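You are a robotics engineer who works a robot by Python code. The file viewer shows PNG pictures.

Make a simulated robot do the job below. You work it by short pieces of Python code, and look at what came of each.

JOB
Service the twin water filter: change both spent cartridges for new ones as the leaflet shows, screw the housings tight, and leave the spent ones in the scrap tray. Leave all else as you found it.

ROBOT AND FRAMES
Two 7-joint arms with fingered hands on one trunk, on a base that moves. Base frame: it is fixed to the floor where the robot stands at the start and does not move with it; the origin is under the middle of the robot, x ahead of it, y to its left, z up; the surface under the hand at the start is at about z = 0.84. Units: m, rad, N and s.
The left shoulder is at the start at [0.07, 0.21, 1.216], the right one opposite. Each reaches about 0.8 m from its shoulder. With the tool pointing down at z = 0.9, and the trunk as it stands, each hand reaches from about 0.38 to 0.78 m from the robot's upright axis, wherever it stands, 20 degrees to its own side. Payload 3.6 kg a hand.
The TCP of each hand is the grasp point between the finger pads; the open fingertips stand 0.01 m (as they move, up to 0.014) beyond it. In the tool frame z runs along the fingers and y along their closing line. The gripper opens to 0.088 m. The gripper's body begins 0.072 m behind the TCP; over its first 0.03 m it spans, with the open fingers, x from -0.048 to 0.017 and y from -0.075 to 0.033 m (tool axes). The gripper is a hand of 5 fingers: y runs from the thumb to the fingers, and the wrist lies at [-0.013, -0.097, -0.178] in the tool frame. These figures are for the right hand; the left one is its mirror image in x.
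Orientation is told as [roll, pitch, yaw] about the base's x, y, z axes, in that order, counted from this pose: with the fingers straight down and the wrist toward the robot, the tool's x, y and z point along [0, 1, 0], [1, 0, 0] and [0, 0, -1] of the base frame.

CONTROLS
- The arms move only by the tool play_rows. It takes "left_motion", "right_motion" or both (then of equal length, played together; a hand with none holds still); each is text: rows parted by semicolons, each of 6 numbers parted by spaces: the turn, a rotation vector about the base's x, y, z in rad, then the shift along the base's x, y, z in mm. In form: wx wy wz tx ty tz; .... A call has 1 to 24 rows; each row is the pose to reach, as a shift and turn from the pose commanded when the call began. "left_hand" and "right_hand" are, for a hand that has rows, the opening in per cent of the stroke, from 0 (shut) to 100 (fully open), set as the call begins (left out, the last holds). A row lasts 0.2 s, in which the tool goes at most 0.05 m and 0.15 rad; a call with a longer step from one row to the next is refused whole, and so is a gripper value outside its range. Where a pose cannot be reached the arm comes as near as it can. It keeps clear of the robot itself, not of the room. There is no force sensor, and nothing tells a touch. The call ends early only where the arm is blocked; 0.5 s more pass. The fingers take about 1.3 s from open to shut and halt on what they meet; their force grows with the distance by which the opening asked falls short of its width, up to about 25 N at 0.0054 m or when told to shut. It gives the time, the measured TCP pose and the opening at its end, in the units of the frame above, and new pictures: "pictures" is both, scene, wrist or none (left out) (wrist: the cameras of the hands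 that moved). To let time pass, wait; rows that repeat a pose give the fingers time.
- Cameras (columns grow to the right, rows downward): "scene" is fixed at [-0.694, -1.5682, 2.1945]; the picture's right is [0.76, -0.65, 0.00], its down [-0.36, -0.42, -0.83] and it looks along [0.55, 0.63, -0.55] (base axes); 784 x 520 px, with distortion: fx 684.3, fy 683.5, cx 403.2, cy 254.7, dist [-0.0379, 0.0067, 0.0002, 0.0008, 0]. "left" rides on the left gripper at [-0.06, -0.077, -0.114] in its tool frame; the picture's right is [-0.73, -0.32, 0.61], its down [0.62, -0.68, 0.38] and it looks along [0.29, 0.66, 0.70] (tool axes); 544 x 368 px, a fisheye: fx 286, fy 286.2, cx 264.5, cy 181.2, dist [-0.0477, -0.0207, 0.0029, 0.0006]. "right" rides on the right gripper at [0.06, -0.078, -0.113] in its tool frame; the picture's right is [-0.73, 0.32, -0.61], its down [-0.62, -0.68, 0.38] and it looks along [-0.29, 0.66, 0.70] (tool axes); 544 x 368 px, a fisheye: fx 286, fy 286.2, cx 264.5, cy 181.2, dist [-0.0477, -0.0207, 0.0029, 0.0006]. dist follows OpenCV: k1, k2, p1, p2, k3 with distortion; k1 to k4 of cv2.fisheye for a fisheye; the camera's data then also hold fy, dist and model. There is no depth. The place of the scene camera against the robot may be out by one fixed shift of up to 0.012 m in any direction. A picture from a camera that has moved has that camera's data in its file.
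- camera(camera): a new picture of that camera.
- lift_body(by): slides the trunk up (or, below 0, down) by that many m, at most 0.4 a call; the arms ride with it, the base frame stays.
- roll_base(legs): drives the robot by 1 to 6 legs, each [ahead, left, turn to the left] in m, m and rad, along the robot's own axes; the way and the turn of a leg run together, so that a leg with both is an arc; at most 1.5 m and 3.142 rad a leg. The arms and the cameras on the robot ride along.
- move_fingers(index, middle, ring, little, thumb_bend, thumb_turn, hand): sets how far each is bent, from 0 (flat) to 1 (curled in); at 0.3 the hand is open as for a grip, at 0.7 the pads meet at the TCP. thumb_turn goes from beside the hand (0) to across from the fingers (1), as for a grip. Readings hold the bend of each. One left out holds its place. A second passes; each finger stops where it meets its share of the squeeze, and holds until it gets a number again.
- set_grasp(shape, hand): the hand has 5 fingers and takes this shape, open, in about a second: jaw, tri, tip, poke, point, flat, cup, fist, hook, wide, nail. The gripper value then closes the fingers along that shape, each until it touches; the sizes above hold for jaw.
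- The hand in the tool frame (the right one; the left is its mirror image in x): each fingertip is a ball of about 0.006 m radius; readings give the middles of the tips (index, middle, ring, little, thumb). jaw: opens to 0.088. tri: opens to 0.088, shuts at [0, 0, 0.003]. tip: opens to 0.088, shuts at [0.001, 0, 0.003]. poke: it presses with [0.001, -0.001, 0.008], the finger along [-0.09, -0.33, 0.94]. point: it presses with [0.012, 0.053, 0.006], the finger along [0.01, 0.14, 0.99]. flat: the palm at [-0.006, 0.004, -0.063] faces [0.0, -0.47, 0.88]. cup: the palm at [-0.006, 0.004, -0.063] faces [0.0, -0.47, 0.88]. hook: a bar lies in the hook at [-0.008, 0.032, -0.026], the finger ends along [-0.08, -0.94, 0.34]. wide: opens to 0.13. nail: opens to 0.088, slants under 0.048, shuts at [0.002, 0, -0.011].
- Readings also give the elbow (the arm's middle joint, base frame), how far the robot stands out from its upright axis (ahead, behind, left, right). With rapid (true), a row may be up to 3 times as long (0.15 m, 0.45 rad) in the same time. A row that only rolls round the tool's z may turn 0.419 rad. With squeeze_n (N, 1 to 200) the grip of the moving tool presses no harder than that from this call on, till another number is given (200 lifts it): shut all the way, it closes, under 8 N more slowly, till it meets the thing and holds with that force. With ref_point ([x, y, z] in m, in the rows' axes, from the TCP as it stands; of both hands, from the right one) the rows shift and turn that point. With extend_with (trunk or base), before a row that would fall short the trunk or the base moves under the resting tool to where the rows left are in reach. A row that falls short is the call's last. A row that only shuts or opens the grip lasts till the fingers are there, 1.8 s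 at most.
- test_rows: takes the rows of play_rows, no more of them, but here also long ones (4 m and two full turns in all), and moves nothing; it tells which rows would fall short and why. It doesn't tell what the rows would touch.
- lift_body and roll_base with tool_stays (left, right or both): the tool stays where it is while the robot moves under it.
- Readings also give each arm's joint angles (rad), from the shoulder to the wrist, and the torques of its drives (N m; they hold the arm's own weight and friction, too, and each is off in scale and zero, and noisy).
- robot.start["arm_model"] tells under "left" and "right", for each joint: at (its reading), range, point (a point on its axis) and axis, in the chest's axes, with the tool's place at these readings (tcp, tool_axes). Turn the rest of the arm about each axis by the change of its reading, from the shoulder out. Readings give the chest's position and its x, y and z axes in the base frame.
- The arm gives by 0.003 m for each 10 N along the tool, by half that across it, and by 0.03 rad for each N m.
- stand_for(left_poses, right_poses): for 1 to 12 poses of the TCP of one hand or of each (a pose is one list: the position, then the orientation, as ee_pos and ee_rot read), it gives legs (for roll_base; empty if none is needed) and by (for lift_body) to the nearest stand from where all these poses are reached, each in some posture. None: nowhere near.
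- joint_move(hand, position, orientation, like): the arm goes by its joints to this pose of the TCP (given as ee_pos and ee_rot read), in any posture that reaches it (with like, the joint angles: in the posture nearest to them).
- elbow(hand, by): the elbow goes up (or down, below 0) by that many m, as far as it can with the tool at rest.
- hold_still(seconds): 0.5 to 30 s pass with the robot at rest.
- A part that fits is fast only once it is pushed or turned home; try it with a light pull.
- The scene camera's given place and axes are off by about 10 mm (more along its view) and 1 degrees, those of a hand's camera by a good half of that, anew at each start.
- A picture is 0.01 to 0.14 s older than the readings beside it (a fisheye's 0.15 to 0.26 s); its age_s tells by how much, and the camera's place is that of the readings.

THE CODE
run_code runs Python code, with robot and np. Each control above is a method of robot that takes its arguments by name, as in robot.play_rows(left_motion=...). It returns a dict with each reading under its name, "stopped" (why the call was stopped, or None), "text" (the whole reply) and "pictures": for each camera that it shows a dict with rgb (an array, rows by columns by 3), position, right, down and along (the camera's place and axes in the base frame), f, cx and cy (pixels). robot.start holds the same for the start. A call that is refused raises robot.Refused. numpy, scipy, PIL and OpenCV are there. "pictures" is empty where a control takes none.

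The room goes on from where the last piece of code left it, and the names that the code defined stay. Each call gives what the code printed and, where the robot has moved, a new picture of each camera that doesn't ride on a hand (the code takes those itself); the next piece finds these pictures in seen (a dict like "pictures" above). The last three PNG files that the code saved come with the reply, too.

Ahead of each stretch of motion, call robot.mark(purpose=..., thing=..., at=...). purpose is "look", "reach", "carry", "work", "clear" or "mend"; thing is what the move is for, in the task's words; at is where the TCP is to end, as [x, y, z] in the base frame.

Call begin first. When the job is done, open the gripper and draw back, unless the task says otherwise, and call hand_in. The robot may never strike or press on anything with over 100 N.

Request:
begin()

```text
The code runs in /workdir/runs/start0.
time: 0.0
left_ee_pos: [0.5689, -0.0141, 1.2322]
left_ee_rot: [0.004, 0.001, 0.001]
left_grip_width: 0.0876
left_shape: jaw
left_bend: [0.3, 0.3, 0.3, 0.3, 0.3, 0.97]
left_fingertips: [[-0.0055, 0.0487, 0.0024], [0.0092, 0.0507, 0.003], [0.0226, 0.0492, 0.0003], [0.0353, 0.0484, -0.0162], [-0.0002, -0.0512, 0.0014]]
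left_joint angles: [2.108, 0.248, -1.691, 1.426, 1.485, -1.41, 1.192]
left_joint torques: [14.71, 0.98, 5.29, -3.06, -0.5, 0.24, 0.02]
left_elbow: [0.3322, 0.2532, 1.3673]
right_ee_pos: [0.3487, -0.4687, 1.1383]
right_ee_rot: [0.004, 0.003, -0.001]
right_grip_width: 0.0876
right_shape: jaw
right_bend: [0.3, 0.3, 0.3, 0.3, 0.3, 0.97]
right_fingertips: [[0.0053, 0.0489, 0.0021], [-0.0084, 0.0505, 0.0028], [-0.0229, 0.0496, 0.0006], [-0.036, 0.0476, -0.0163], [0.0002, -0.0495, 0.0013]]
right_joint angles: [-1.134, 1.196, 1.628, 2.136, 1.562, -1.412, 0.192]
right_joint torques: [2.22, 5.25, 6.16, -0.06, -0.14, 0.56, 0.08]
right_elbow: [-0.0067, -0.5057, 1.1792]
trunk travel left (down, up): [-0.752, 0.188]
robot x, y, heading: [0.0012, -0.0034, -0.003]
stands out: [0.633, 0.267, 0.321, 0.564]
chest position: [0.0018, -0.001, 1.2149]
chest axes: [[1.0, 0.0, -0.002], [0.0, 1.0, 0.0016], [0.002, -0.0016, 1.0]]
at 0 s; pictures: scene
```

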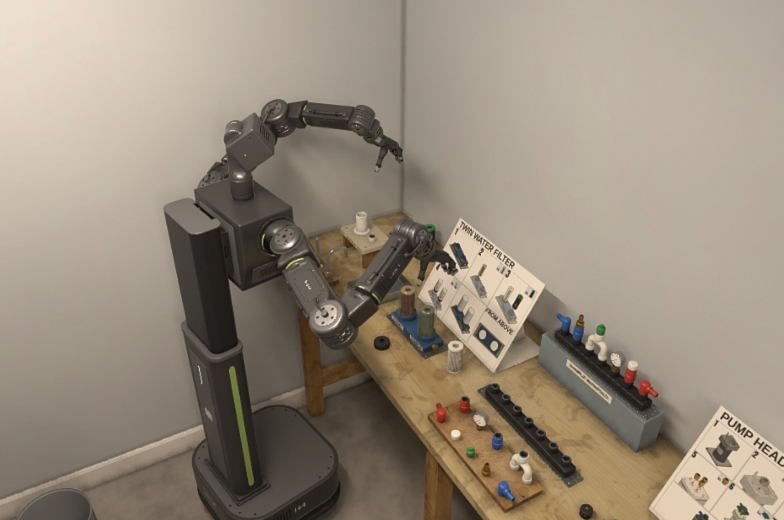

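```python
from PIL import Image
import cv2, json
print(robot.start.keys())
print(robot.start['arm_model'])
P={}
for c in ['scene','left','right']:
    r=robot.camera(camera=c)
    P[c]=r['pictures'][c]
    print({k:v for k,v in P[c].items() if k!='rgb'})
def sv(a,name,s=2,box=None):
    im=Image.fromarray(a)
    if box: im=im.crop(box)
    im=im.resize((int(im.width*s),int(im.height*s)),Image.LANCZOS)
    im.save(name)
sv(P['scene']['rgb'],'a.png',4,(300,180,600,420))
sv(P['left']['rgb'],'b.png',2)
sv(P['right']['rgb'],'c.png',2)
```

```text
dict_keys(['stopped', 'text', 'time', 'left_ee_pos', 'left_ee_rot', 'left_grip_width', 'left_shape', 'left_bend', 'left_fingertips', 'left_joint angles', 'left_joint torques', 'left_elbow', 'right_ee_pos', 'right_ee_rot', 'right_grip_width', 'right_shape', 'right_bend', 'right_fingertips', 'right_joint angles', 'right_joint torques', 'right_elbow', 'trunk travel left (down, up)', 'robot x, y, heading', 'stands out', 'chest position', 'chest axes', 'pictures', 'arm_model'])
{'left': {'at': [2.10871, 0.24766, -1.69053, 1.42576, 1.48615, -1.41092, 1.19171], 'range': [[-1.15192, 2.96706], [-0.40143, 2.56563], [-2.56563, 2.56563], [0.03491, 2.51327], [-2.86234, 2.86234], [-1.41372, 1.41372], [-3.00197, 3.00197]], 'point': [[0.0676, 0.1443, 0.0], [0.0676, 0.2123, -0.0001], [0.1441, 0.2349, 0.0458], [0.3306, 0.2597, 0.1534], [0.3895, 0.1854, 0.1766], [0.4662, 0.0038, 0.1956], [0.4995, 0.0037, 0.1518]], 'axis': [[0.0, -1.0, 0.0016], [-0.5141, 0.0014, 0.8577], [-0.8316, -0.246, -0.498], [0.4853, 0.1143, -0.8668], [-0.3874, 0.9169, -0.096], [-0.74, -0.3714, -0.5608], [-0.6045, 0.0016, 0.7966]], 'slides': [False, False, False, False, False, False, False], 'tcp': [0.5637, -0.0091, 0.0181], 'tool_axes': [[-0.0002, 1.0, -0.0021], [1.0, 0.0002, 0.0034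], [0.0034, -0.0021, -1.0]]}, 'right': {'at': [-1.13516, 1.1952, 1.62909, 2.13611, 1.56224, -1.41249, 0.19216], 'range': [[-1.15192, 2.96706], [-0.40143, 2.56563], [-2.56563, 2.56563], [0.03491, 2.51327], [-2.86234, 2.86234], [-1.41372, 1.41372], [-3.00197, 3.00197]], 'point': [[0.0676, -0.1404, 0.0005], [0.0676, -0.2083, 0.0006], [0.037, -0.2939, -0.0135], [-0.0106, -0.5044, -0.0336], [0.0748, -0.5153, 0.0124], [0.2466, -0.4777, 0.1035], [0.2798, -0.4778, 0.0597]], 'axis': [[0.0, -1.0, 0.0016], [-0.4237, 0.0015, 0.9058], [-0.3323, -0.9305, -0.1539], [-0.4721, 0.0228, 0.8813], [0.8675, 0.1898, 0.4598], [0.1527, -0.9813, 0.1169], [0.6042, -0.0009, -0.7968]], 'slides': [False, False, False, False, False, False, False], 'tcp': [0.344, -0.4653, -0.0741], 'tool_axes': [[-0.0006, 1.0, -0.0016], [1.0, 0.0006, 0.003], [0.003, -0.0016, -1.0]]}}
{'position': array([-0.694 , -1.5682,  2.1945]), 'right': array([ 0.7558, -0.6548,  0.    ]), 'down': array([-0.3623, -0.4182, -0.833 ]), 'along': array([ 0.5454,  0.6296, -0.5533]), 'f': 684.3, 'cx': 403.2, 'cy': 254.7, 'fy': 683.5, 'dist': array([-0.0379,  0.0067,  0.0002,  0.0008,  0.    ]), 'model': 'radial', 'age_s': 0.032}
{'position': array([ 0.4907, -0.0721,  1.3438]), 'right': array([-0.3248, -0.7254, -0.6069]), 'down': array([-0.682 ,  0.6242, -0.3812]), 'along': array([ 0.6552,  0.2901, -0.6975]), 'f': 286.0, 'cx': 264.5, 'cy': 181.2, 'fy': 286.2, 'dist': array([-0.0477, -0.0207,  0.0029,  0.0006]), 'model': 'fisheye', 'age_s': 0.197}
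{'position': array([ 0.272 , -0.4092,  1.2527]), 'right': array([ 0.3236, -0.7268,  0.6059]), 'down': array([-0.6805, -0.6236, -0.3847]), 'along': array([ 0.6575, -0.2878, -0.6964]), 'f': 286.0, 'cx': 264.5, 'cy': 181.2, 'fy': 286.2, 'dist': array([-0.0477, -0.0207,  0.0029,  0.0006]), 'model': 'fisheye', 'age_s': 0.25}
at 0 s; pictures: a.png, b.png, c.png
```

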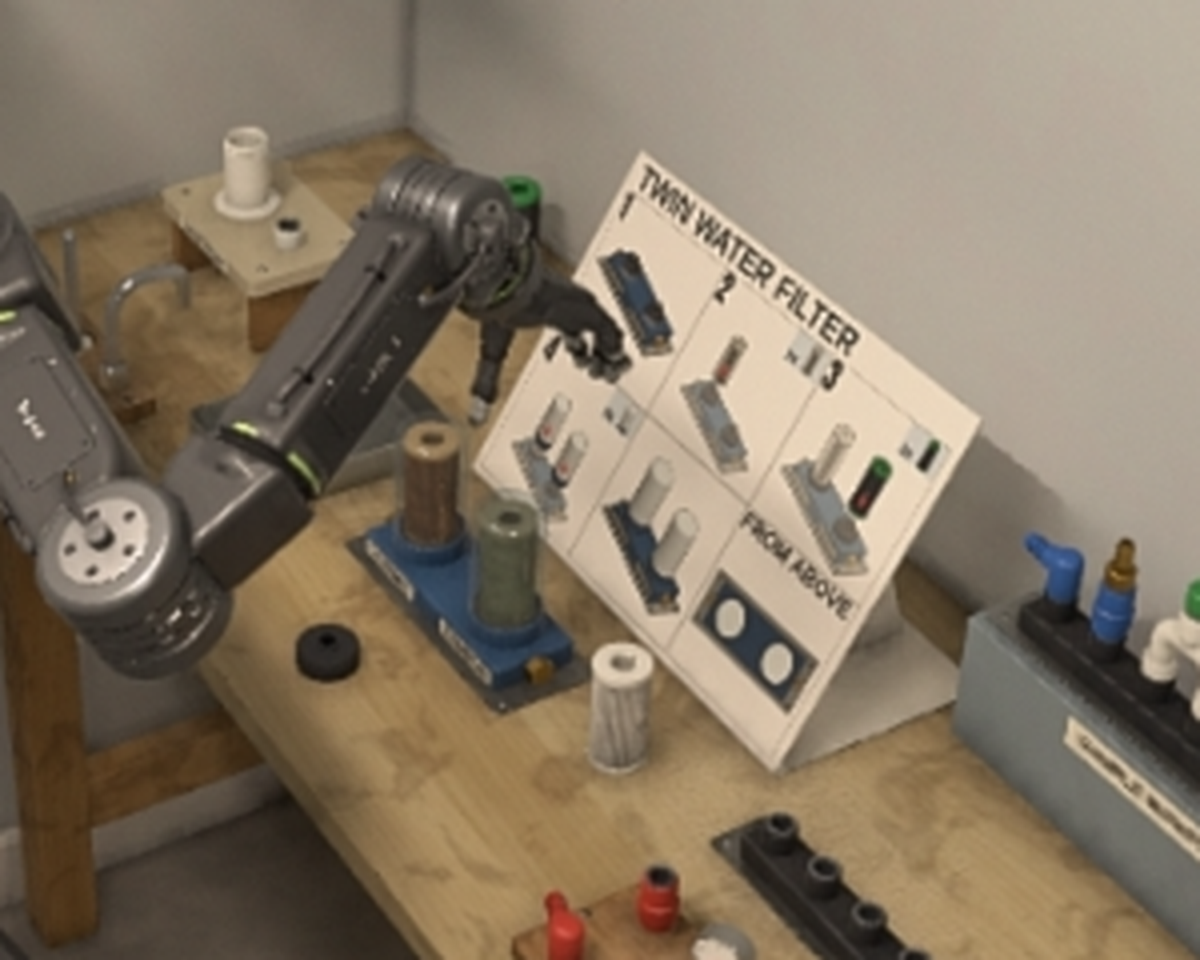

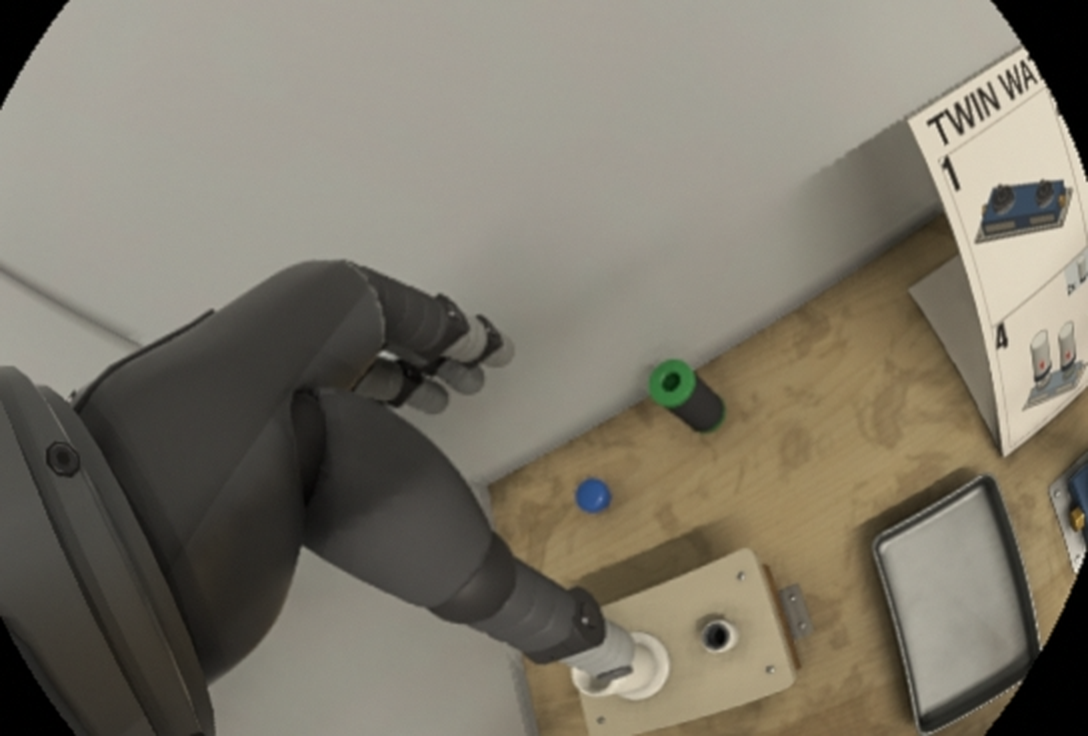

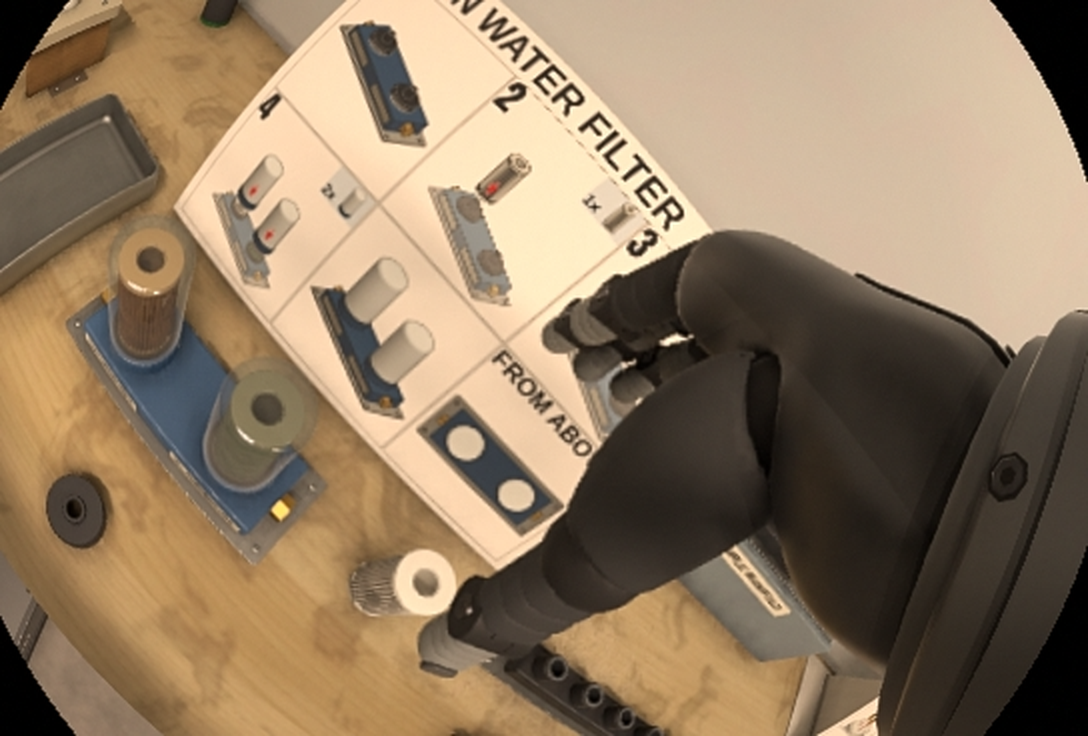

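```python
from scipy.spatial.transform import Rotation as Rot
from scipy.optimize import least_squares
np.set_printoptions(precision=4,suppress=True)
def KD(p):
    return np.array([[p['f'],0,p['cx']],[0,p['fy'],p['cy']],[0,0,1.]]),np.array(p['dist'],float)
def RC(p): return np.array([p['right'],p['down'],p['along']],float)
def ray(p,uv):
    K,D=KD(p); a=np.array(uv,float).reshape(1,1,2)
    if p['model']=='fisheye':
        x=(a[0,0,0]-K[0,2])/K[0,0]; y=(a[0,0,1]-K[1,2])/K[1,1]; td=np.hypot(x,y); t=td
        for i in range(30): t=td/(1+D[0]*t**2+D[1]*t**4+D[2]*t**6+D[3]*t**8)
        v=np.array([np.sin(t)*x/td,np.sin(t)*y/td,np.cos(t)])
    else:
        n=cv2.undistortPoints(a,K,D)[0,0]; v=np.array([n[0],n[1],1.])
    d=RC(p).T@v
    return np.array(p['position'],float),d/np.linalg.norm(d)
def proj(p,X):
    X=np.atleast_2d(np.array(X,float)); K,D=KD(p)
    c=(X-p['position'])@RC(p).T
    if p['model']=='fisheye':
        r=np.hypot(c[:,0],c[:,1]); t=np.arctan2(r,c[:,2]); td=t*(1+D[0]*t**2+D[1]*t**4+D[2]*t**6+D[3]*t**8)
        s=td/np.maximum(r,1e-9)
        return np.c_[c[:,0]*s*K[0,0]+K[0,2],c[:,1]*s*K[1,1]+K[1,2]]
    return cv2.projectPoints(c,np.zeros(3),np.zeros(3),K,D)[0].reshape(-1,2)
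def onz(p,uv,z):
    o,d=ray(p,uv); return o+d*(z-o[2])/d[2]
def tri(obs):
    A=np.zeros((3,3));b=np.zeros(3);R=[ray(p,uv) for p,uv in obs]
    for o,d in R:
        M=np.eye(3)-np.outer(d,d);A+=M;b+=M@o
    X=np.linalg.solve(A,b)
    return X,[round(float(np.linalg.norm(np.cross(X-o,d))),4) for o,d in R]
def view(p,target,fov=0.5,size=900,up=(0,0,1),name=None):
    o=np.array(p['position']);a=np.array(target)-o;a/=np.linalg.norm(a)
    r=np.cross(a,up);r/=np.linalg.norm(r);dn=np.cross(a,r)
    g=np.linspace(-1,1,size)*np.tan(fov/2);U,V=np.meshgrid(g,g)
    X=o+a+U.reshape(-1,1)*r+V.reshape(-1,1)*dn
    uv=proj(p,X).astype(np.float32).reshape(size,size,2)
    im=cv2.remap(p['rgb'],uv[...,0],uv[...,1],cv2.INTER_CUBIC)
    if name: Image.fromarray(im).save(name)
    return im
def grid(p,box,s,name,step=10,pts=None):
    im=np.array(Image.fromarray(p['rgb']).crop(box).resize((int((box[2]-box[0])*s),int((box[3]-box[1])*s)),Image.BICUBIC))
    for u in range((box[0]//step+1)*step,box[2],step):
        x=int((u-box[0]+.5)*s);cv2.line(im,(x,0),(x,8),(255,255,0),1);cv2.putText(im,str(u),(x-12,20),0,0.4,(255,255,0),1)
    for v in range((box[1]//step+1)*step,box[3],step):
        y=int((v-box[1]+.5)*s);cv2.line(im,(0,y),(8,y),(255,255,0),1);cv2.putText(im,str(v),(10,y+4),0,0.4,(255,255,0),1)
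    if pts is not None:
        for q in proj(p,pts):
            cv2.circle(im,(int((q[0]-box[0]+.5)*s),int((q[1]-box[1]+.5)*s)),1,(255,0,255),-1)
    if name: Image.fromarray(im).save(name)
    return im
S,L,R_=P['scene'],P['left'],P['right']
print('brown top',tri([(S,(407.5,289.5)),(R_,(75.5,129))]))
print('green top',tri([(S,(427,308.5)),(R_,(133.5,204))]))
print('white top',tri([(S,(455.3,345)),(R_,(212.5,291))]))
print('black disc',tri([(S,(381.6,339.5)),(R_,(37,254))]))
print('carbon top',tri([(S,(429.5,226.5)),(L,(335.5,190.5))]))
print('leaflet bl',tri([(S,(418,296)),(L,(502,227)),(R_,(87,104))]))
print('leaflet br',tri([(S,(494,372)),(R_,(249,285))]))
print('leaflet tl',tri([(S,(460,217.5)),(L,(454,60))]))
view(R_,onz(R_,(210,110),0.97),1.0,1100,name='a.png')
grid(R_,(10,90,250,330),5,'b.png')
grid(S,(370,270,480,390),9,'c.png')
```

```text
brown top (array([ 0.4384, -0.2762,  0.9218]), [0.0035, 0.0035])
green top (array([ 0.4064, -0.4033,  0.9385]), [0.0018, 0.0018])
white top (array([ 0.3824, -0.5515,  0.9084]), [0.0003, 0.0003])
black disc (array([ 0.2864, -0.328 ,  0.8386]), [0.0058, 0.0058])
carbon top (array([ 0.7823, -0.0069,  0.8909]), [0.0033, 0.0033])
leaflet bl (array([ 0.5296, -0.2217,  0.8277]), [0.0078, 0.004, 0.0081])
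leaflet br (array([ 0.454 , -0.6436,  0.8267]), [0.0016, 0.0016])
leaflet tl (array([ 0.6833, -0.2571,  1.0812]), [0.0007, 0.0007])
at 0 s; pictures: a.png, b.png, c.png
```

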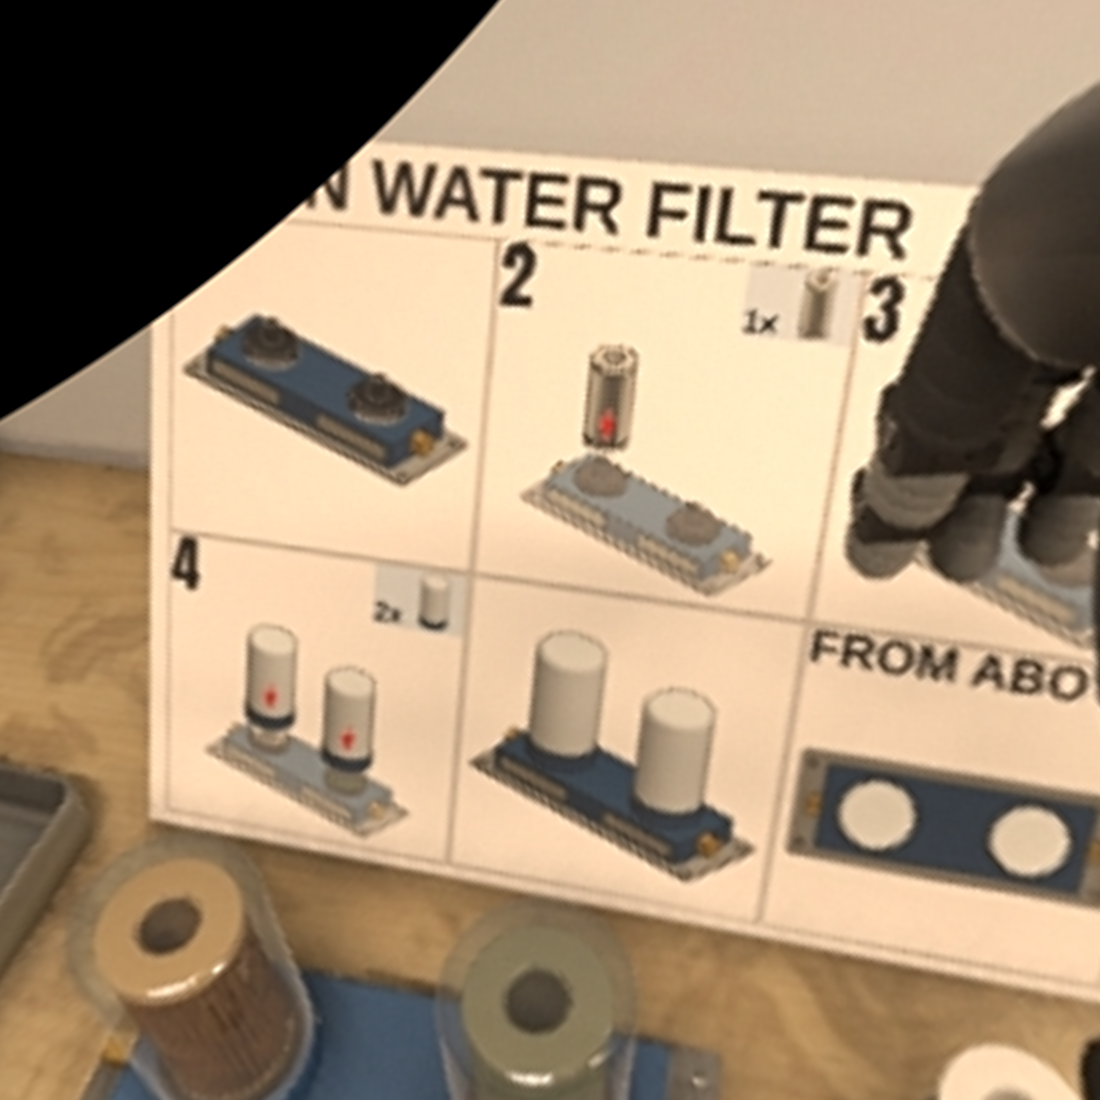

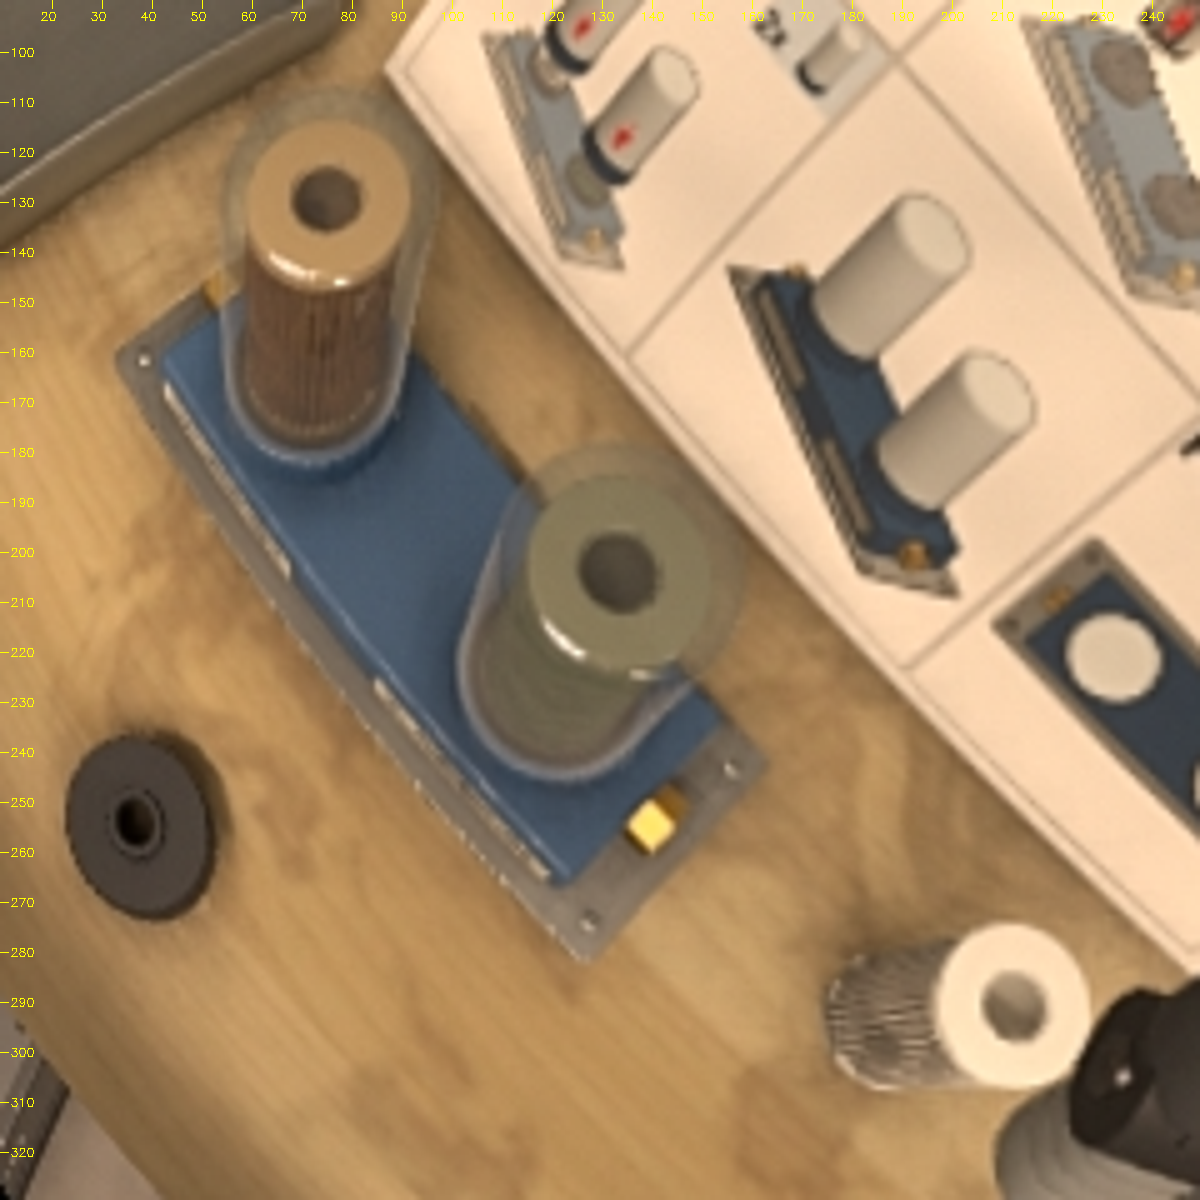

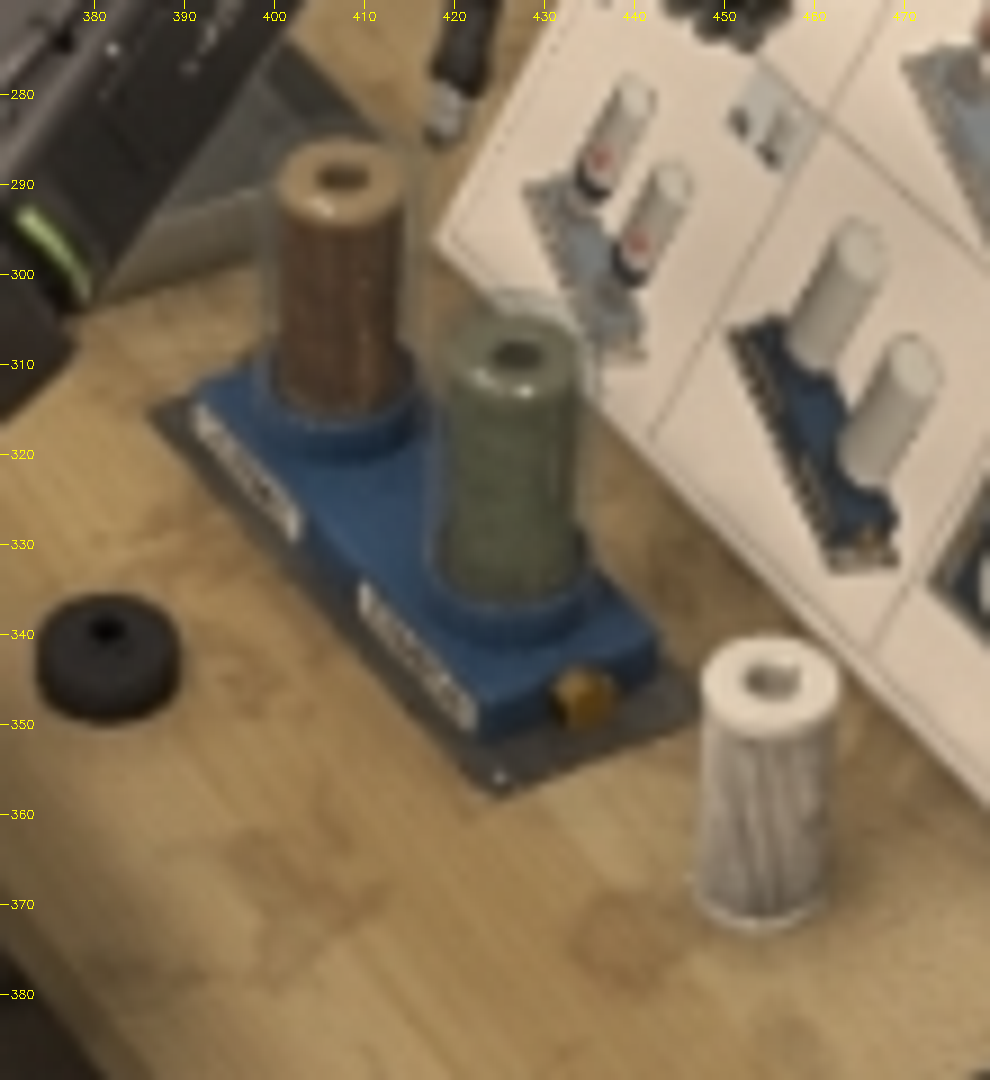

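```python
AM=robot.start['arm_model']
R0=np.array([[0,1,0],[1,0,0],[0,0,-1.]]).T
def rpyR(e): return Rot.from_euler('xyz',e).as_matrix()@R0
def Rrpy(M): return Rot.from_matrix(M@R0.T).as_euler('xyz')
def rotm(a,t):
    a=np.array(a)/np.linalg.norm(a);K=np.array([[0,-a[2],a[1]],[a[2],0,-a[0]],[-a[1],a[0],0]]);return np.eye(3)+np.sin(t)*K+(1-np.cos(t))*K@K
def fk(h,q,full=False):
    m=AM[h];M=np.eye(3);t=np.zeros(3);pts=[];ax=[]
    for i in range(7):
        p=np.array(m['point'][i]);pts.append(M@p+t);ax.append(M@np.array(m['axis'][i]))
        Q=rotm(m['axis'][i],q[i]-m['at'][i]);t=t+M@(p-Q@p);M=M@Q
    x=M@np.array(m['tcp'])+t;T=M@np.array(m['tool_axes']).T
    return (x,T,np.array(pts),np.array(ax)) if full else (x,T)
def ik(h,x,T,q0,chest=np.array([0.0018,-0.001,1.2149]),it=60):
    lo,hi=np.array(AM[h]['range']).T;q=np.array(q0,float);xt=np.array(x)-chest
    for k in range(it):
        p,M,pts,ax=fk(h,q,True)
        e=np.r_[xt-p,0.2*Rot.from_matrix(T@M.T).as_rotvec()]
        if np.linalg.norm(e)<2e-4: break
        J=np.vstack([np.cross(ax,p-pts).T,0.2*ax.T])
        w=np.ones(7)
        for _ in range(3):
            Jw=J*w;dq=w*(Jw.T@np.linalg.solve(Jw@Jw.T+1e-4*np.eye(6),e))
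            bad=((q>=hi-1e-6)&(dq>0))|((q<=lo+1e-6)&(dq<0))
            if not bad.any():break
            w[bad]=0
        dq*=min(1,0.3/(abs(dq).max()+1e-9));q=np.clip(q+dq,lo,hi)
    return q,np.linalg.norm(e)
def topdown(ps,z,name,xr=(0.1,1.0),yr=(-0.9,0.45),ppm=800):
    ims=[]
    xs=np.arange(xr[1],xr[0],-1/ppm);ys=np.arange(yr[1],yr[0],-1/ppm)
    Y,X=np.meshgrid(ys,xs)
    for p in ps:
        uv=proj(p,np.c_[X.ravel(),Y.ravel(),np.full(X.size,z)]).astype(np.float32).reshape(*X.shape,2)
        im=cv2.remap(p['rgb'],uv[...,0],uv[...,1],cv2.INTER_CUBIC)
        for x in np.arange(np.ceil(xr[0]*10)/10,xr[1],0.1):
            r=int((xr[1]-x)*ppm);cv2.line(im,(0,r),(im.shape[1],r),(255,255,0),1);cv2.putText(im,'%.1f'%x,(2,r-2),0,0.45,(255,255,0),1)
        for y in np.arange(np.ceil(yr[0]*10)/10,yr[1],0.1):
            c=int((yr[1]-y)*ppm);cv2.line(im,(c,0),(c,im.shape[0]),(255,255,0),1);cv2.putText(im,'%.1f'%y,(c+2,12),0,0.45,(255,255,0),1)
        ims.append(im)
    Image.fromarray(np.vstack(ims)).save(name)
topdown([S],0.83,'a.png');topdown([R_],0.83,'b.png');topdown([L],0.83,'c.png')
for uv in [(316,415),(437,520),(339,490),(300,410)]: print(onz(S,uv,0))
```

```text
[0.371  0.2331 0.    ]
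[ 0.4089 -0.484   0.    ]
[ 0.2156 -0.1422  0.    ]
[0.3351 0.3023 0.    ]
at 0 s; pictures: a.png, b.png, c.png
```

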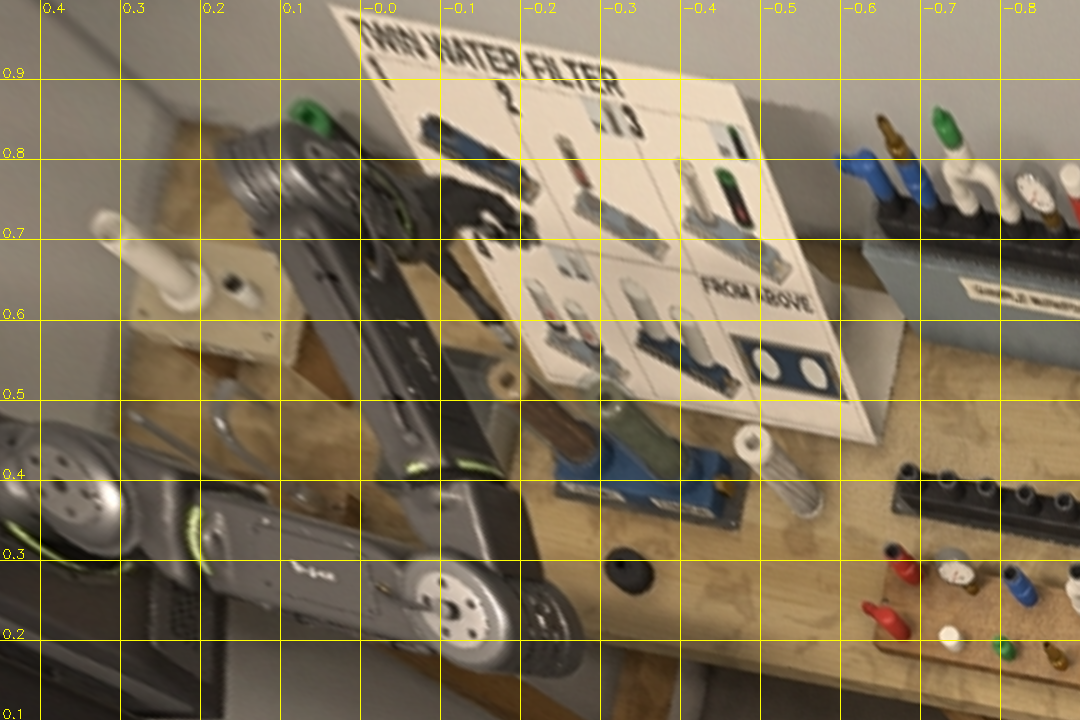

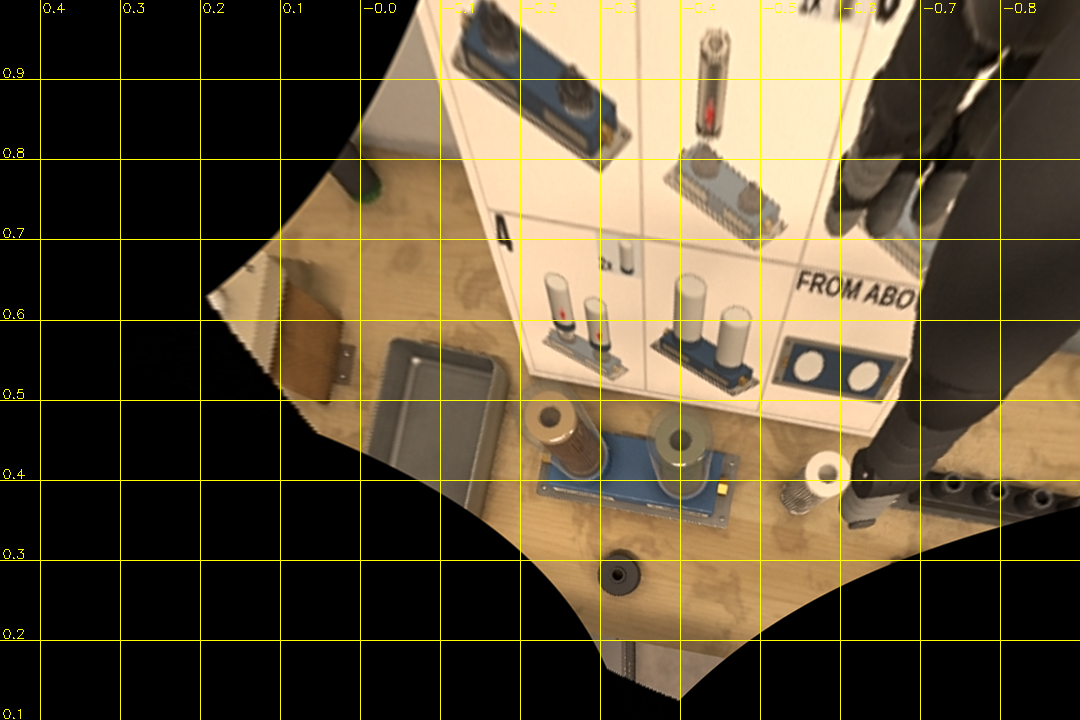

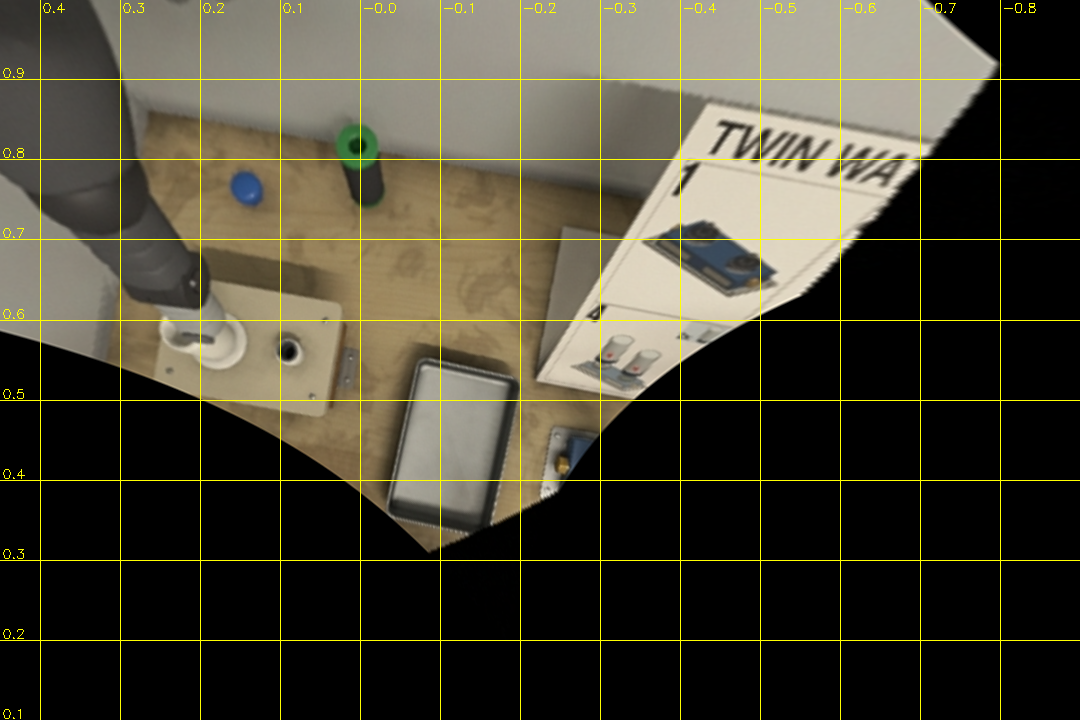

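```python
rng=np.random.default_rng(0)
def best(h,x,T,chest=np.array([0.0018,-0.001,1.2149]),n=8,q0=None):
    lo,hi=np.array(AM[h]['range']).T;b=(None,9)
    for k in range(n):
        s=np.array(AM[h]['at']) if k==0 else rng.uniform(lo,hi)
        if k==0 and q0 is not None:s=q0
        q,e=ik(h,x,T,s,chest,40)
        if e<b[1]:b=(q,e)
        if e<1e-3:break
    return b
import time;t=time.time()
for nm,x in [('A',(0.425,-0.28,0.92)),('B',(0.405,-0.405,0.92))]:
  for dz in [0,-0.1,0.08]:
    ch=np.array([0.0018,-0.001,1.2149+dz]);s=''
    for yaw in range(-120,181,20):
        q,e=best('right',x,rpyR([0,0,np.radians(yaw)]),ch,5)
        s+=' %d:%s'%(yaw,'ok' if e<1e-3 else '%d'%(e*1000))
    print(nm,dz,s)
print(time.time()-t)
```

```text
A 0  -120:17 -100:ok -80:ok -60:ok -40:ok -20:ok 0:ok 20:ok 40:ok 60:ok 80:ok 100:ok 120:ok 140:ok 160:ok 180:ok
A -0.1  -120:19 -100:8 -80:ok -60:ok -40:ok -20:ok 0:ok 20:ok 40:ok 60:ok 80:ok 100:ok 120:ok 140:ok 160:2 180:3
A 0.08  -120:39 -100:ok -80:ok -60:ok -40:ok -20:ok 0:ok 20:ok 40:ok 60:ok 80:ok 100:ok 120:7 140:ok 160:ok 180:ok
B 0  -120:ok -100:ok -80:ok -60:ok -40:ok -20:ok 0:ok 20:ok 40:ok 60:ok 80:ok 100:ok 120:ok 140:ok 160:ok 180:ok
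B -0.1  -120:ok -100:ok -80:ok -60:41 -40:ok -20:ok 0:ok 20:ok 40:ok 60:ok 80:ok 100:ok 120:ok 140:2 160:4 180:7
B 0.08  -120:13 -100:5 -80:ok -60:ok -40:ok -20:ok 0:ok 20:ok 40:ok 60:ok 80:ok 100:ok 120:ok 140:ok 160:ok 180:ok
1.5379338264465332
at 0 s; pictures: none, as the robot has not moved
```

```python
st=robot.start
def rows_from(p0,T0,poses):
    out=[]
    for p,T in poses:
        w=Rot.from_matrix(T@T0.T).as_rotvec()
        out.append(' '.join('%.4f'%v for v in w)+' '+' '.join('%.2f'%v for v in (np.array(p)-p0)*1000))
    return '; '.join(out)
def Y(d,pitch=0,roll=0): return rpyR(np.radians([roll,pitch,d]))
p0=np.array(st['right_ee_pos']);T0=rpyR(st['right_ee_rot'])
for x in [(0.425,-0.28,0.92),(0.405,-0.405,0.92)]:
    for ys in [[0,-30,-50,-70,-90,-110],[-60,-30,0,30,60,90,110,130,150,170]]:
        r=robot.test_rows(right_motion=rows_from(p0,T0,[(x,Y(y)) for y in ys]))
        print(x,ys,r['text'])
    q=np.array(AM['right']['at'])
    for y in list(range(0,-100,-10))+list(range(-90,180,10)):
        q,e=ik('right',x,Y(y),q)
        if y%30==0: print(y,q.round(2),round(e,4),(fk('right',q,True)[2][3]+[0,0,1.215]).round(2))
```

```text
(0.425, -0.28, 0.92) [0, -30, -50, -70, -90, -110] right hand would fall short: row 6 (row 6: joint 1, 2, 6, 7 at its end (1 is at the shoulder); short by 0.002 m and 0.175 rad; another posture of the arm reaches the last pose; with extend_with the robot looks for a place from which the rows are in reach)
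right fingertips at the last pose, as now bent (base frame): [[0.412, -0.327, 0.919], [0.398, -0.323, 0.918], [0.385, -0.318, 0.921], [0.374, -0.312, 0.937], [0.441, -0.232, 0.92]]
(0.425, -0.28, 0.92) [-60, -30, 0, 30, 60, 90, 110, 130, 150, 170] right hand would fall short: row 1, 2 (row 1: joint 1, 6 at its end (1 is at the shoulder); short by 0.148 m and 0.541 rad; another posture of the arm reaches the last pose; with extend_with the robot looks for a place from which the rows are in reach)
right fingertips at the last pose, as now bent (base frame): [[0.375, -0.276, 0.919], [0.376, -0.262, 0.918], [0.378, -0.248, 0.921], [0.383, -0.236, 0.937], [0.473, -0.288, 0.92]]
0 [-1.15  1.86  0.63  2.31  0.55 -0.88  1.45] 0.0 [ 0.17 -0.5   1.24]
-30 [-1.15  2.12  0.6   2.32  0.63 -1.24  2.11] 0.0001 [ 0.24 -0.46  1.27]
-60 [-1.15  2.37  0.61  2.22  0.99 -1.4   2.59] 0.0 [ 0.29 -0.41  1.29]
-90 [-1.15  2.54  0.6   2.04  1.41 -1.41  2.91] 0.0 [ 0.32 -0.37  1.3 ]
-90 [-1.15  2.54  0.6   2.04  1.41 -1.41  2.91] 0.0 [ 0.32 -0.37  1.3 ]
-60 [-1.06  2.48  0.48  2.22  1.03 -1.28  2.66] 0.0 [ 0.3  -0.39  1.32]
-30 [-0.96  2.37  0.31  2.32  0.64 -1.06  2.36] 0.0 [ 0.27 -0.42  1.32]
0 [-0.82  2.27  0.11  2.31  0.31 -0.69  2.04] 0.0 [ 0.23 -0.44  1.33]
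30 [-0.74  2.22  0.    2.18  0.04 -0.21  1.8 ] 0.0 [ 0.21 -0.45  1.33]
60 [-0.8   2.18  0.09  1.99 -0.18  0.26  1.58] 0.0 [ 0.22 -0.46  1.32]
90 [-0.97  2.21  0.28  1.78 -0.31  0.69  1.31] 0.0 [ 0.24 -0.45  1.3 ]
120 [-1.1   2.32  0.42  1.61 -0.4   1.03  1.  ] 0.0 [ 0.27 -0.43  1.29]
150 [-1.15  2.49  0.43  1.52 -0.48  1.24  0.65] 0.0 [ 0.31 -0.38  1.29]
(0.405, -0.405, 0.92) [0, -30, -50, -70, -90, -110] every row is in reach
right fingertips at the last pose, as now bent (base frame): [[0.392, -0.452, 0.919], [0.378, -0.448, 0.918], [0.365, -0.443, 0.921], [0.354, -0.437, 0.937], [0.421, -0.357, 0.92]]
(0.405, -0.405, 0.92) [-60, -30, 0, 30, 60, 90, 110, 130, 150, 170] every row is in reach
right fingertips at the last pose, as now bent (base frame): [[0.355, -0.401, 0.919], [0.356, -0.387, 0.918], [0.358, -0.373, 0.921], [0.363, -0.361, 0.937], [0.453, -0.413, 0.92]]
0 [-1.13  1.38  0.77  2.14  0.9  -0.75  0.67] 0.0 [ 0.04 -0.51  1.18]
-30 [-1.07  1.52  0.64  2.23  0.6  -1.09  1.47] 0.0001 [ 0.08 -0.52  1.2 ]
-60 [-1.12  1.79  0.63  2.2   0.73 -1.4   2.1 ] 0.0 [ 0.15 -0.5   1.23]
-90 [-1.01  2.13  0.43  2.06  1.15 -1.41  2.63] 0.0 [ 0.23 -0.46  1.29]
-90 [-1.01  2.13  0.43  2.06  1.15 -1.41  2.63] 0.0 [ 0.23 -0.46  1.29]
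-60 [-0.84  1.98  0.24  2.2   0.79 -1.25  2.27] 0.0 [ 0.18 -0.49  1.28]
-30 [-0.41  1.82 -0.18  2.23  0.57 -0.93  1.76] 0.0001 [ 0.12 -0.51  1.27]
0 [-0.29  1.97 -0.44  2.14  0.45 -0.37  1.52] 0.0 [ 0.12 -0.5   1.31]
30 [-0.43  2.08 -0.41  1.96  0.3   0.15  1.31] 0.0 [ 0.15 -0.48  1.33]
60 [-0.63  2.12 -0.25  1.74  0.1   0.59  1.14] 0.0 [ 0.18 -0.47  1.32]
90 [-0.85  2.18 -0.05  1.54 -0.08  0.96  0.91] 0.0 [ 0.22 -0.46  1.31]
120 [-1.01  2.28  0.09  1.4  -0.24  1.21  0.62] 0.0 [ 0.25 -0.44  1.3 ]
150 [-1.08  2.4   0.15  1.37 -0.43  1.34  0.33] 0.0 [ 0.28 -0.41  1.3 ]
at 0 s; pictures: scene
```

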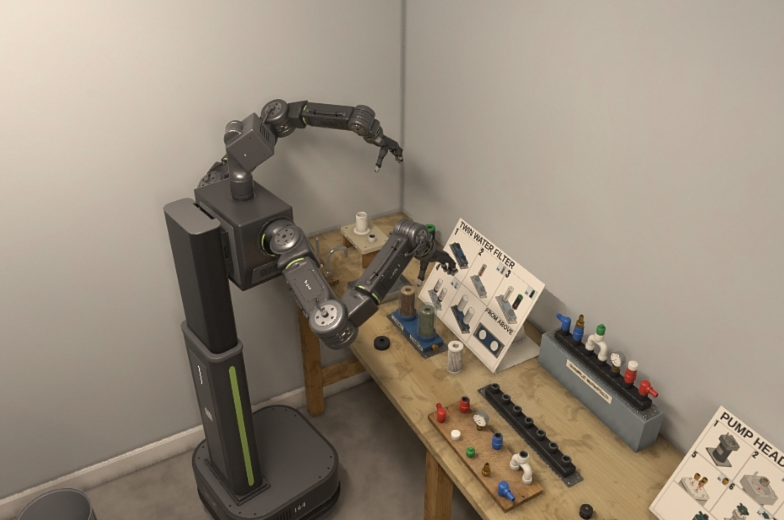

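```python
for h,nm,x in [('left','carbon',(0.765,-0.012,0.90)),('left','seatB',(0.405,-0.405,0.97)),('right','carbon',(0.765,-0.012,0.90)),('left','seatA',(0.425,-0.28,0.92))]:
  for dz in [0,-0.1]:
   for pitch in [0,-15,-30]:
    ch=np.array([0.0018,-0.001,1.2149+dz]);s=''
    for yaw in range(-120,61,20):
        q,e=best(h,x,Y(yaw,pitch),ch,5)
        s+=' %d:%s'%(yaw,'ok' if e<1e-3 else '%d'%(e*1000))
    print(h,nm,dz,pitch,s)
```

```text
left carbon 0 0  -120:137 -100:122 -80:95 -60:89 -40:55 -20:49 0:47 20:65 40:80 60:99
left carbon 0 -15  -120:159 -100:123 -80:98 -60:65 -40:50 -20:16 0:17 20:37 40:75 60:91
left carbon 0 -30  -120:163 -100:141 -80:94 -60:58 -40:15 -20:ok 0:ok 20:31 40:80 60:100
left carbon -0.1 0  -120:125 -100:107 -80:89 -60:62 -40:42 -20:42 0:33 20:49 40:66 60:90
left carbon -0.1 -15  -120:139 -100:110 -80:77 -60:45 -40:12 -20:ok 0:ok 20:20 40:49 60:93
left carbon -0.1 -30  -120:145 -100:119 -80:77 -60:29 -40:ok -20:ok 0:ok 20:2 40:38 60:78
left seatB 0 0  -120:100 -100:121 -80:103 -60:107 -40:120 -20:130 0:132 20:146 40:165 60:184
left seatB 0 -15  -120:79 -100:63 -80:66 -60:99 -40:91 -20:174 0:123 20:168 40:190 60:217
left seatB 0 -30  -120:66 -100:38 -80:12 -60:30 -40:106 -20:174 0:131 20:167 40:214 60:250
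left seatB -0.1 0  -120:105 -100:109 -80:81 -60:128 -40:111 -20:142 0:125 20:145 40:165 60:181
left seatB -0.1 -15  -120:78 -100:59 -80:56 -60:95 -40:108 -20:169 0:126 20:157 40:189 60:214
left seatB -0.1 -30  -120:60 -100:26 -80:18 -60:41 -40:51 -20:95 0:128 20:172 40:214 60:247
right carbon 0 0  -120:154 -100:135 -80:116 -60:94 -40:67 -20:79 0:43 20:53 40:48 60:73
right carbon 0 -15  -120:170 -100:144 -80:130 -60:92 -40:153 -20:35 0:10 20:7 40:29 60:60
right carbon 0 -30  -120:202 -100:169 -80:131 -60:102 -40:57 -20:18 0:5 20:ok 40:12 60:45
right carbon -0.1 0  -120:180 -100:113 -80:111 -60:79 -40:52 -20:41 0:27 20:26 40:45 60:65
right carbon -0.1 -15  -120:167 -100:138 -80:106 -60:67 -40:40 -20:9 0:ok 20:ok 40:8 60:50
right carbon -0.1 -30  -120:201 -100:157 -80:124 -60:89 -40:37 -20:ok 0:ok 20:ok 40:ok 60:27
left seatA 0 0  -120:16 -100:ok -80:ok -60:ok -40:ok -20:6 0:30 20:58 40:83 60:104
left seatA 0 -15  -120:3 -100:ok -80:ok -60:ok -40:ok -20:ok 0:38 20:79 40:114 60:141
left seatA 0 -30  -120:3 -100:ok -80:ok -60:ok -40:ok -20:ok 0:32 20:83 40:135 60:182
left seatA -0.1 0  -120:7 -100:ok -80:ok -60:ok -40:ok -20:4 0:30 20:57 40:82 60:102
left seatA -0.1 -15  -120:ok -100:ok -80:ok -60:ok -40:ok -20:ok 0:39 20:77 40:111 60:138
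left seatA -0.1 -30  -120:ok -100:ok -80:ok -60:ok -40:ok -20:6 0:57 20:102 40:142 60:178
at 0 s; pictures: none, as the robot has not moved
```

```python
def rel(b,x):
    c,s=np.cos(b[2]),np.sin(b[2]);d=np.array(x[:2])-b[:2];return np.array([c*d[0]+s*d[1],-s*d[0]+c*d[1],x[2]])
def yrange(h,x,ch,y0,q0=None):
    q,e=best(h,x,Y(y0),ch,6,q0)
    if e>1e-3:return None
    out=[]
    for sg in [-1,1]:
        qq=q.copy();y=y0
        while abs(y-y0)<170:
            qq,e=ik(h,x,Y(y+sg*10),qq,ch,25)
            if e>1e-3:break
            y+=sg*10
        out.append(y)
    return out
qR=np.array([-0.8,2.18,0.09,1.99,-0.18,0.26,1.58])
ch=np.array([0,0,1.215])
for b in [(0,-0.2,0),(0.03,-0.2,0),(0.06,-0.2,0),(0.03,-0.15,-10),(0.06,-0.15,-10),(0.03,-0.2,-10),(0.0,-0.15,-20),(0.03,-0.1,-20),(0.03,-0.05,-25),(0.0,-0.05,-30),(0.0,0,-30)]:
    bb=np.array([b[0],b[1],np.radians(b[2])])
    print(b,'RA',yrange('right',rel(bb,(0.425,-0.28,0.92)),ch,60,qR),'RB',yrange('right',rel(bb,(0.405,-0.405,0.92)),ch,60,qR),
      'Rw',yrange('right',rel(bb,(0.385,-0.55,0.9)),ch,30,qR),
      'Lc',yrange('left',rel(bb,(0.765,-0.012,0.9)),ch,5),'LB',yrange('left',rel(bb,(0.405,-0.405,0.97)),ch,-80))
```

```text
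(0, -0.2, 0) RA [50, 80] RB [-40, 140] Rw [-100, 200] Lc None LB [-150, 0]
(0.03, -0.2, 0) RA [40, 90] RB [-40, 160] Rw [-90, 200] Lc [-25, 35] LB [-160, 0]
(0.06, -0.2, 0) RA [40, 100] RB [40, 180] Rw [-40, 200] Lc [-45, 55] LB [-160, -10]
(0.03, -0.15, -10) RA [-90, 230] RB [-20, 130] Rw [-110, 150] Lc [-35, 65] LB [-150, 10]
(0.06, -0.15, -10) RA [60, 80] RB [-30, 150] Rw [-100, 200] Lc [-55, 85] LB [-160, 0]
(0.03, -0.2, -10) RA [-90, 230] RB [10, 120] Rw [-80, 150] Lc [-35, 65] LB [-170, 30]
(0.0, -0.15, -20) RA None RB [40, 70] Rw [-30, 90] Lc [-35, 75] LB [-150, 50]
(0.03, -0.1, -20) RA [-110, 70] RB [0, 100] Rw [-60, 90] Lc [-55, 85] LB [-140, 20]
(0.03, -0.05, -25) RA [-110, 180] RB [0, 90] Rw [-50, 70] Lc [-55, 95] LB [-130, 20]
(0.0, -0.05, -30) RA [-90, 160] RB None Rw [-100, 110] Lc [-35, 95] LB [-130, 40]
(0.0, 0, -30) RA [60, 150] RB [-100, 130] Rw [-100, 90] Lc [-35, 85] LB [-110, 30]
at 0 s; pictures: none, as the robot has not moved
```

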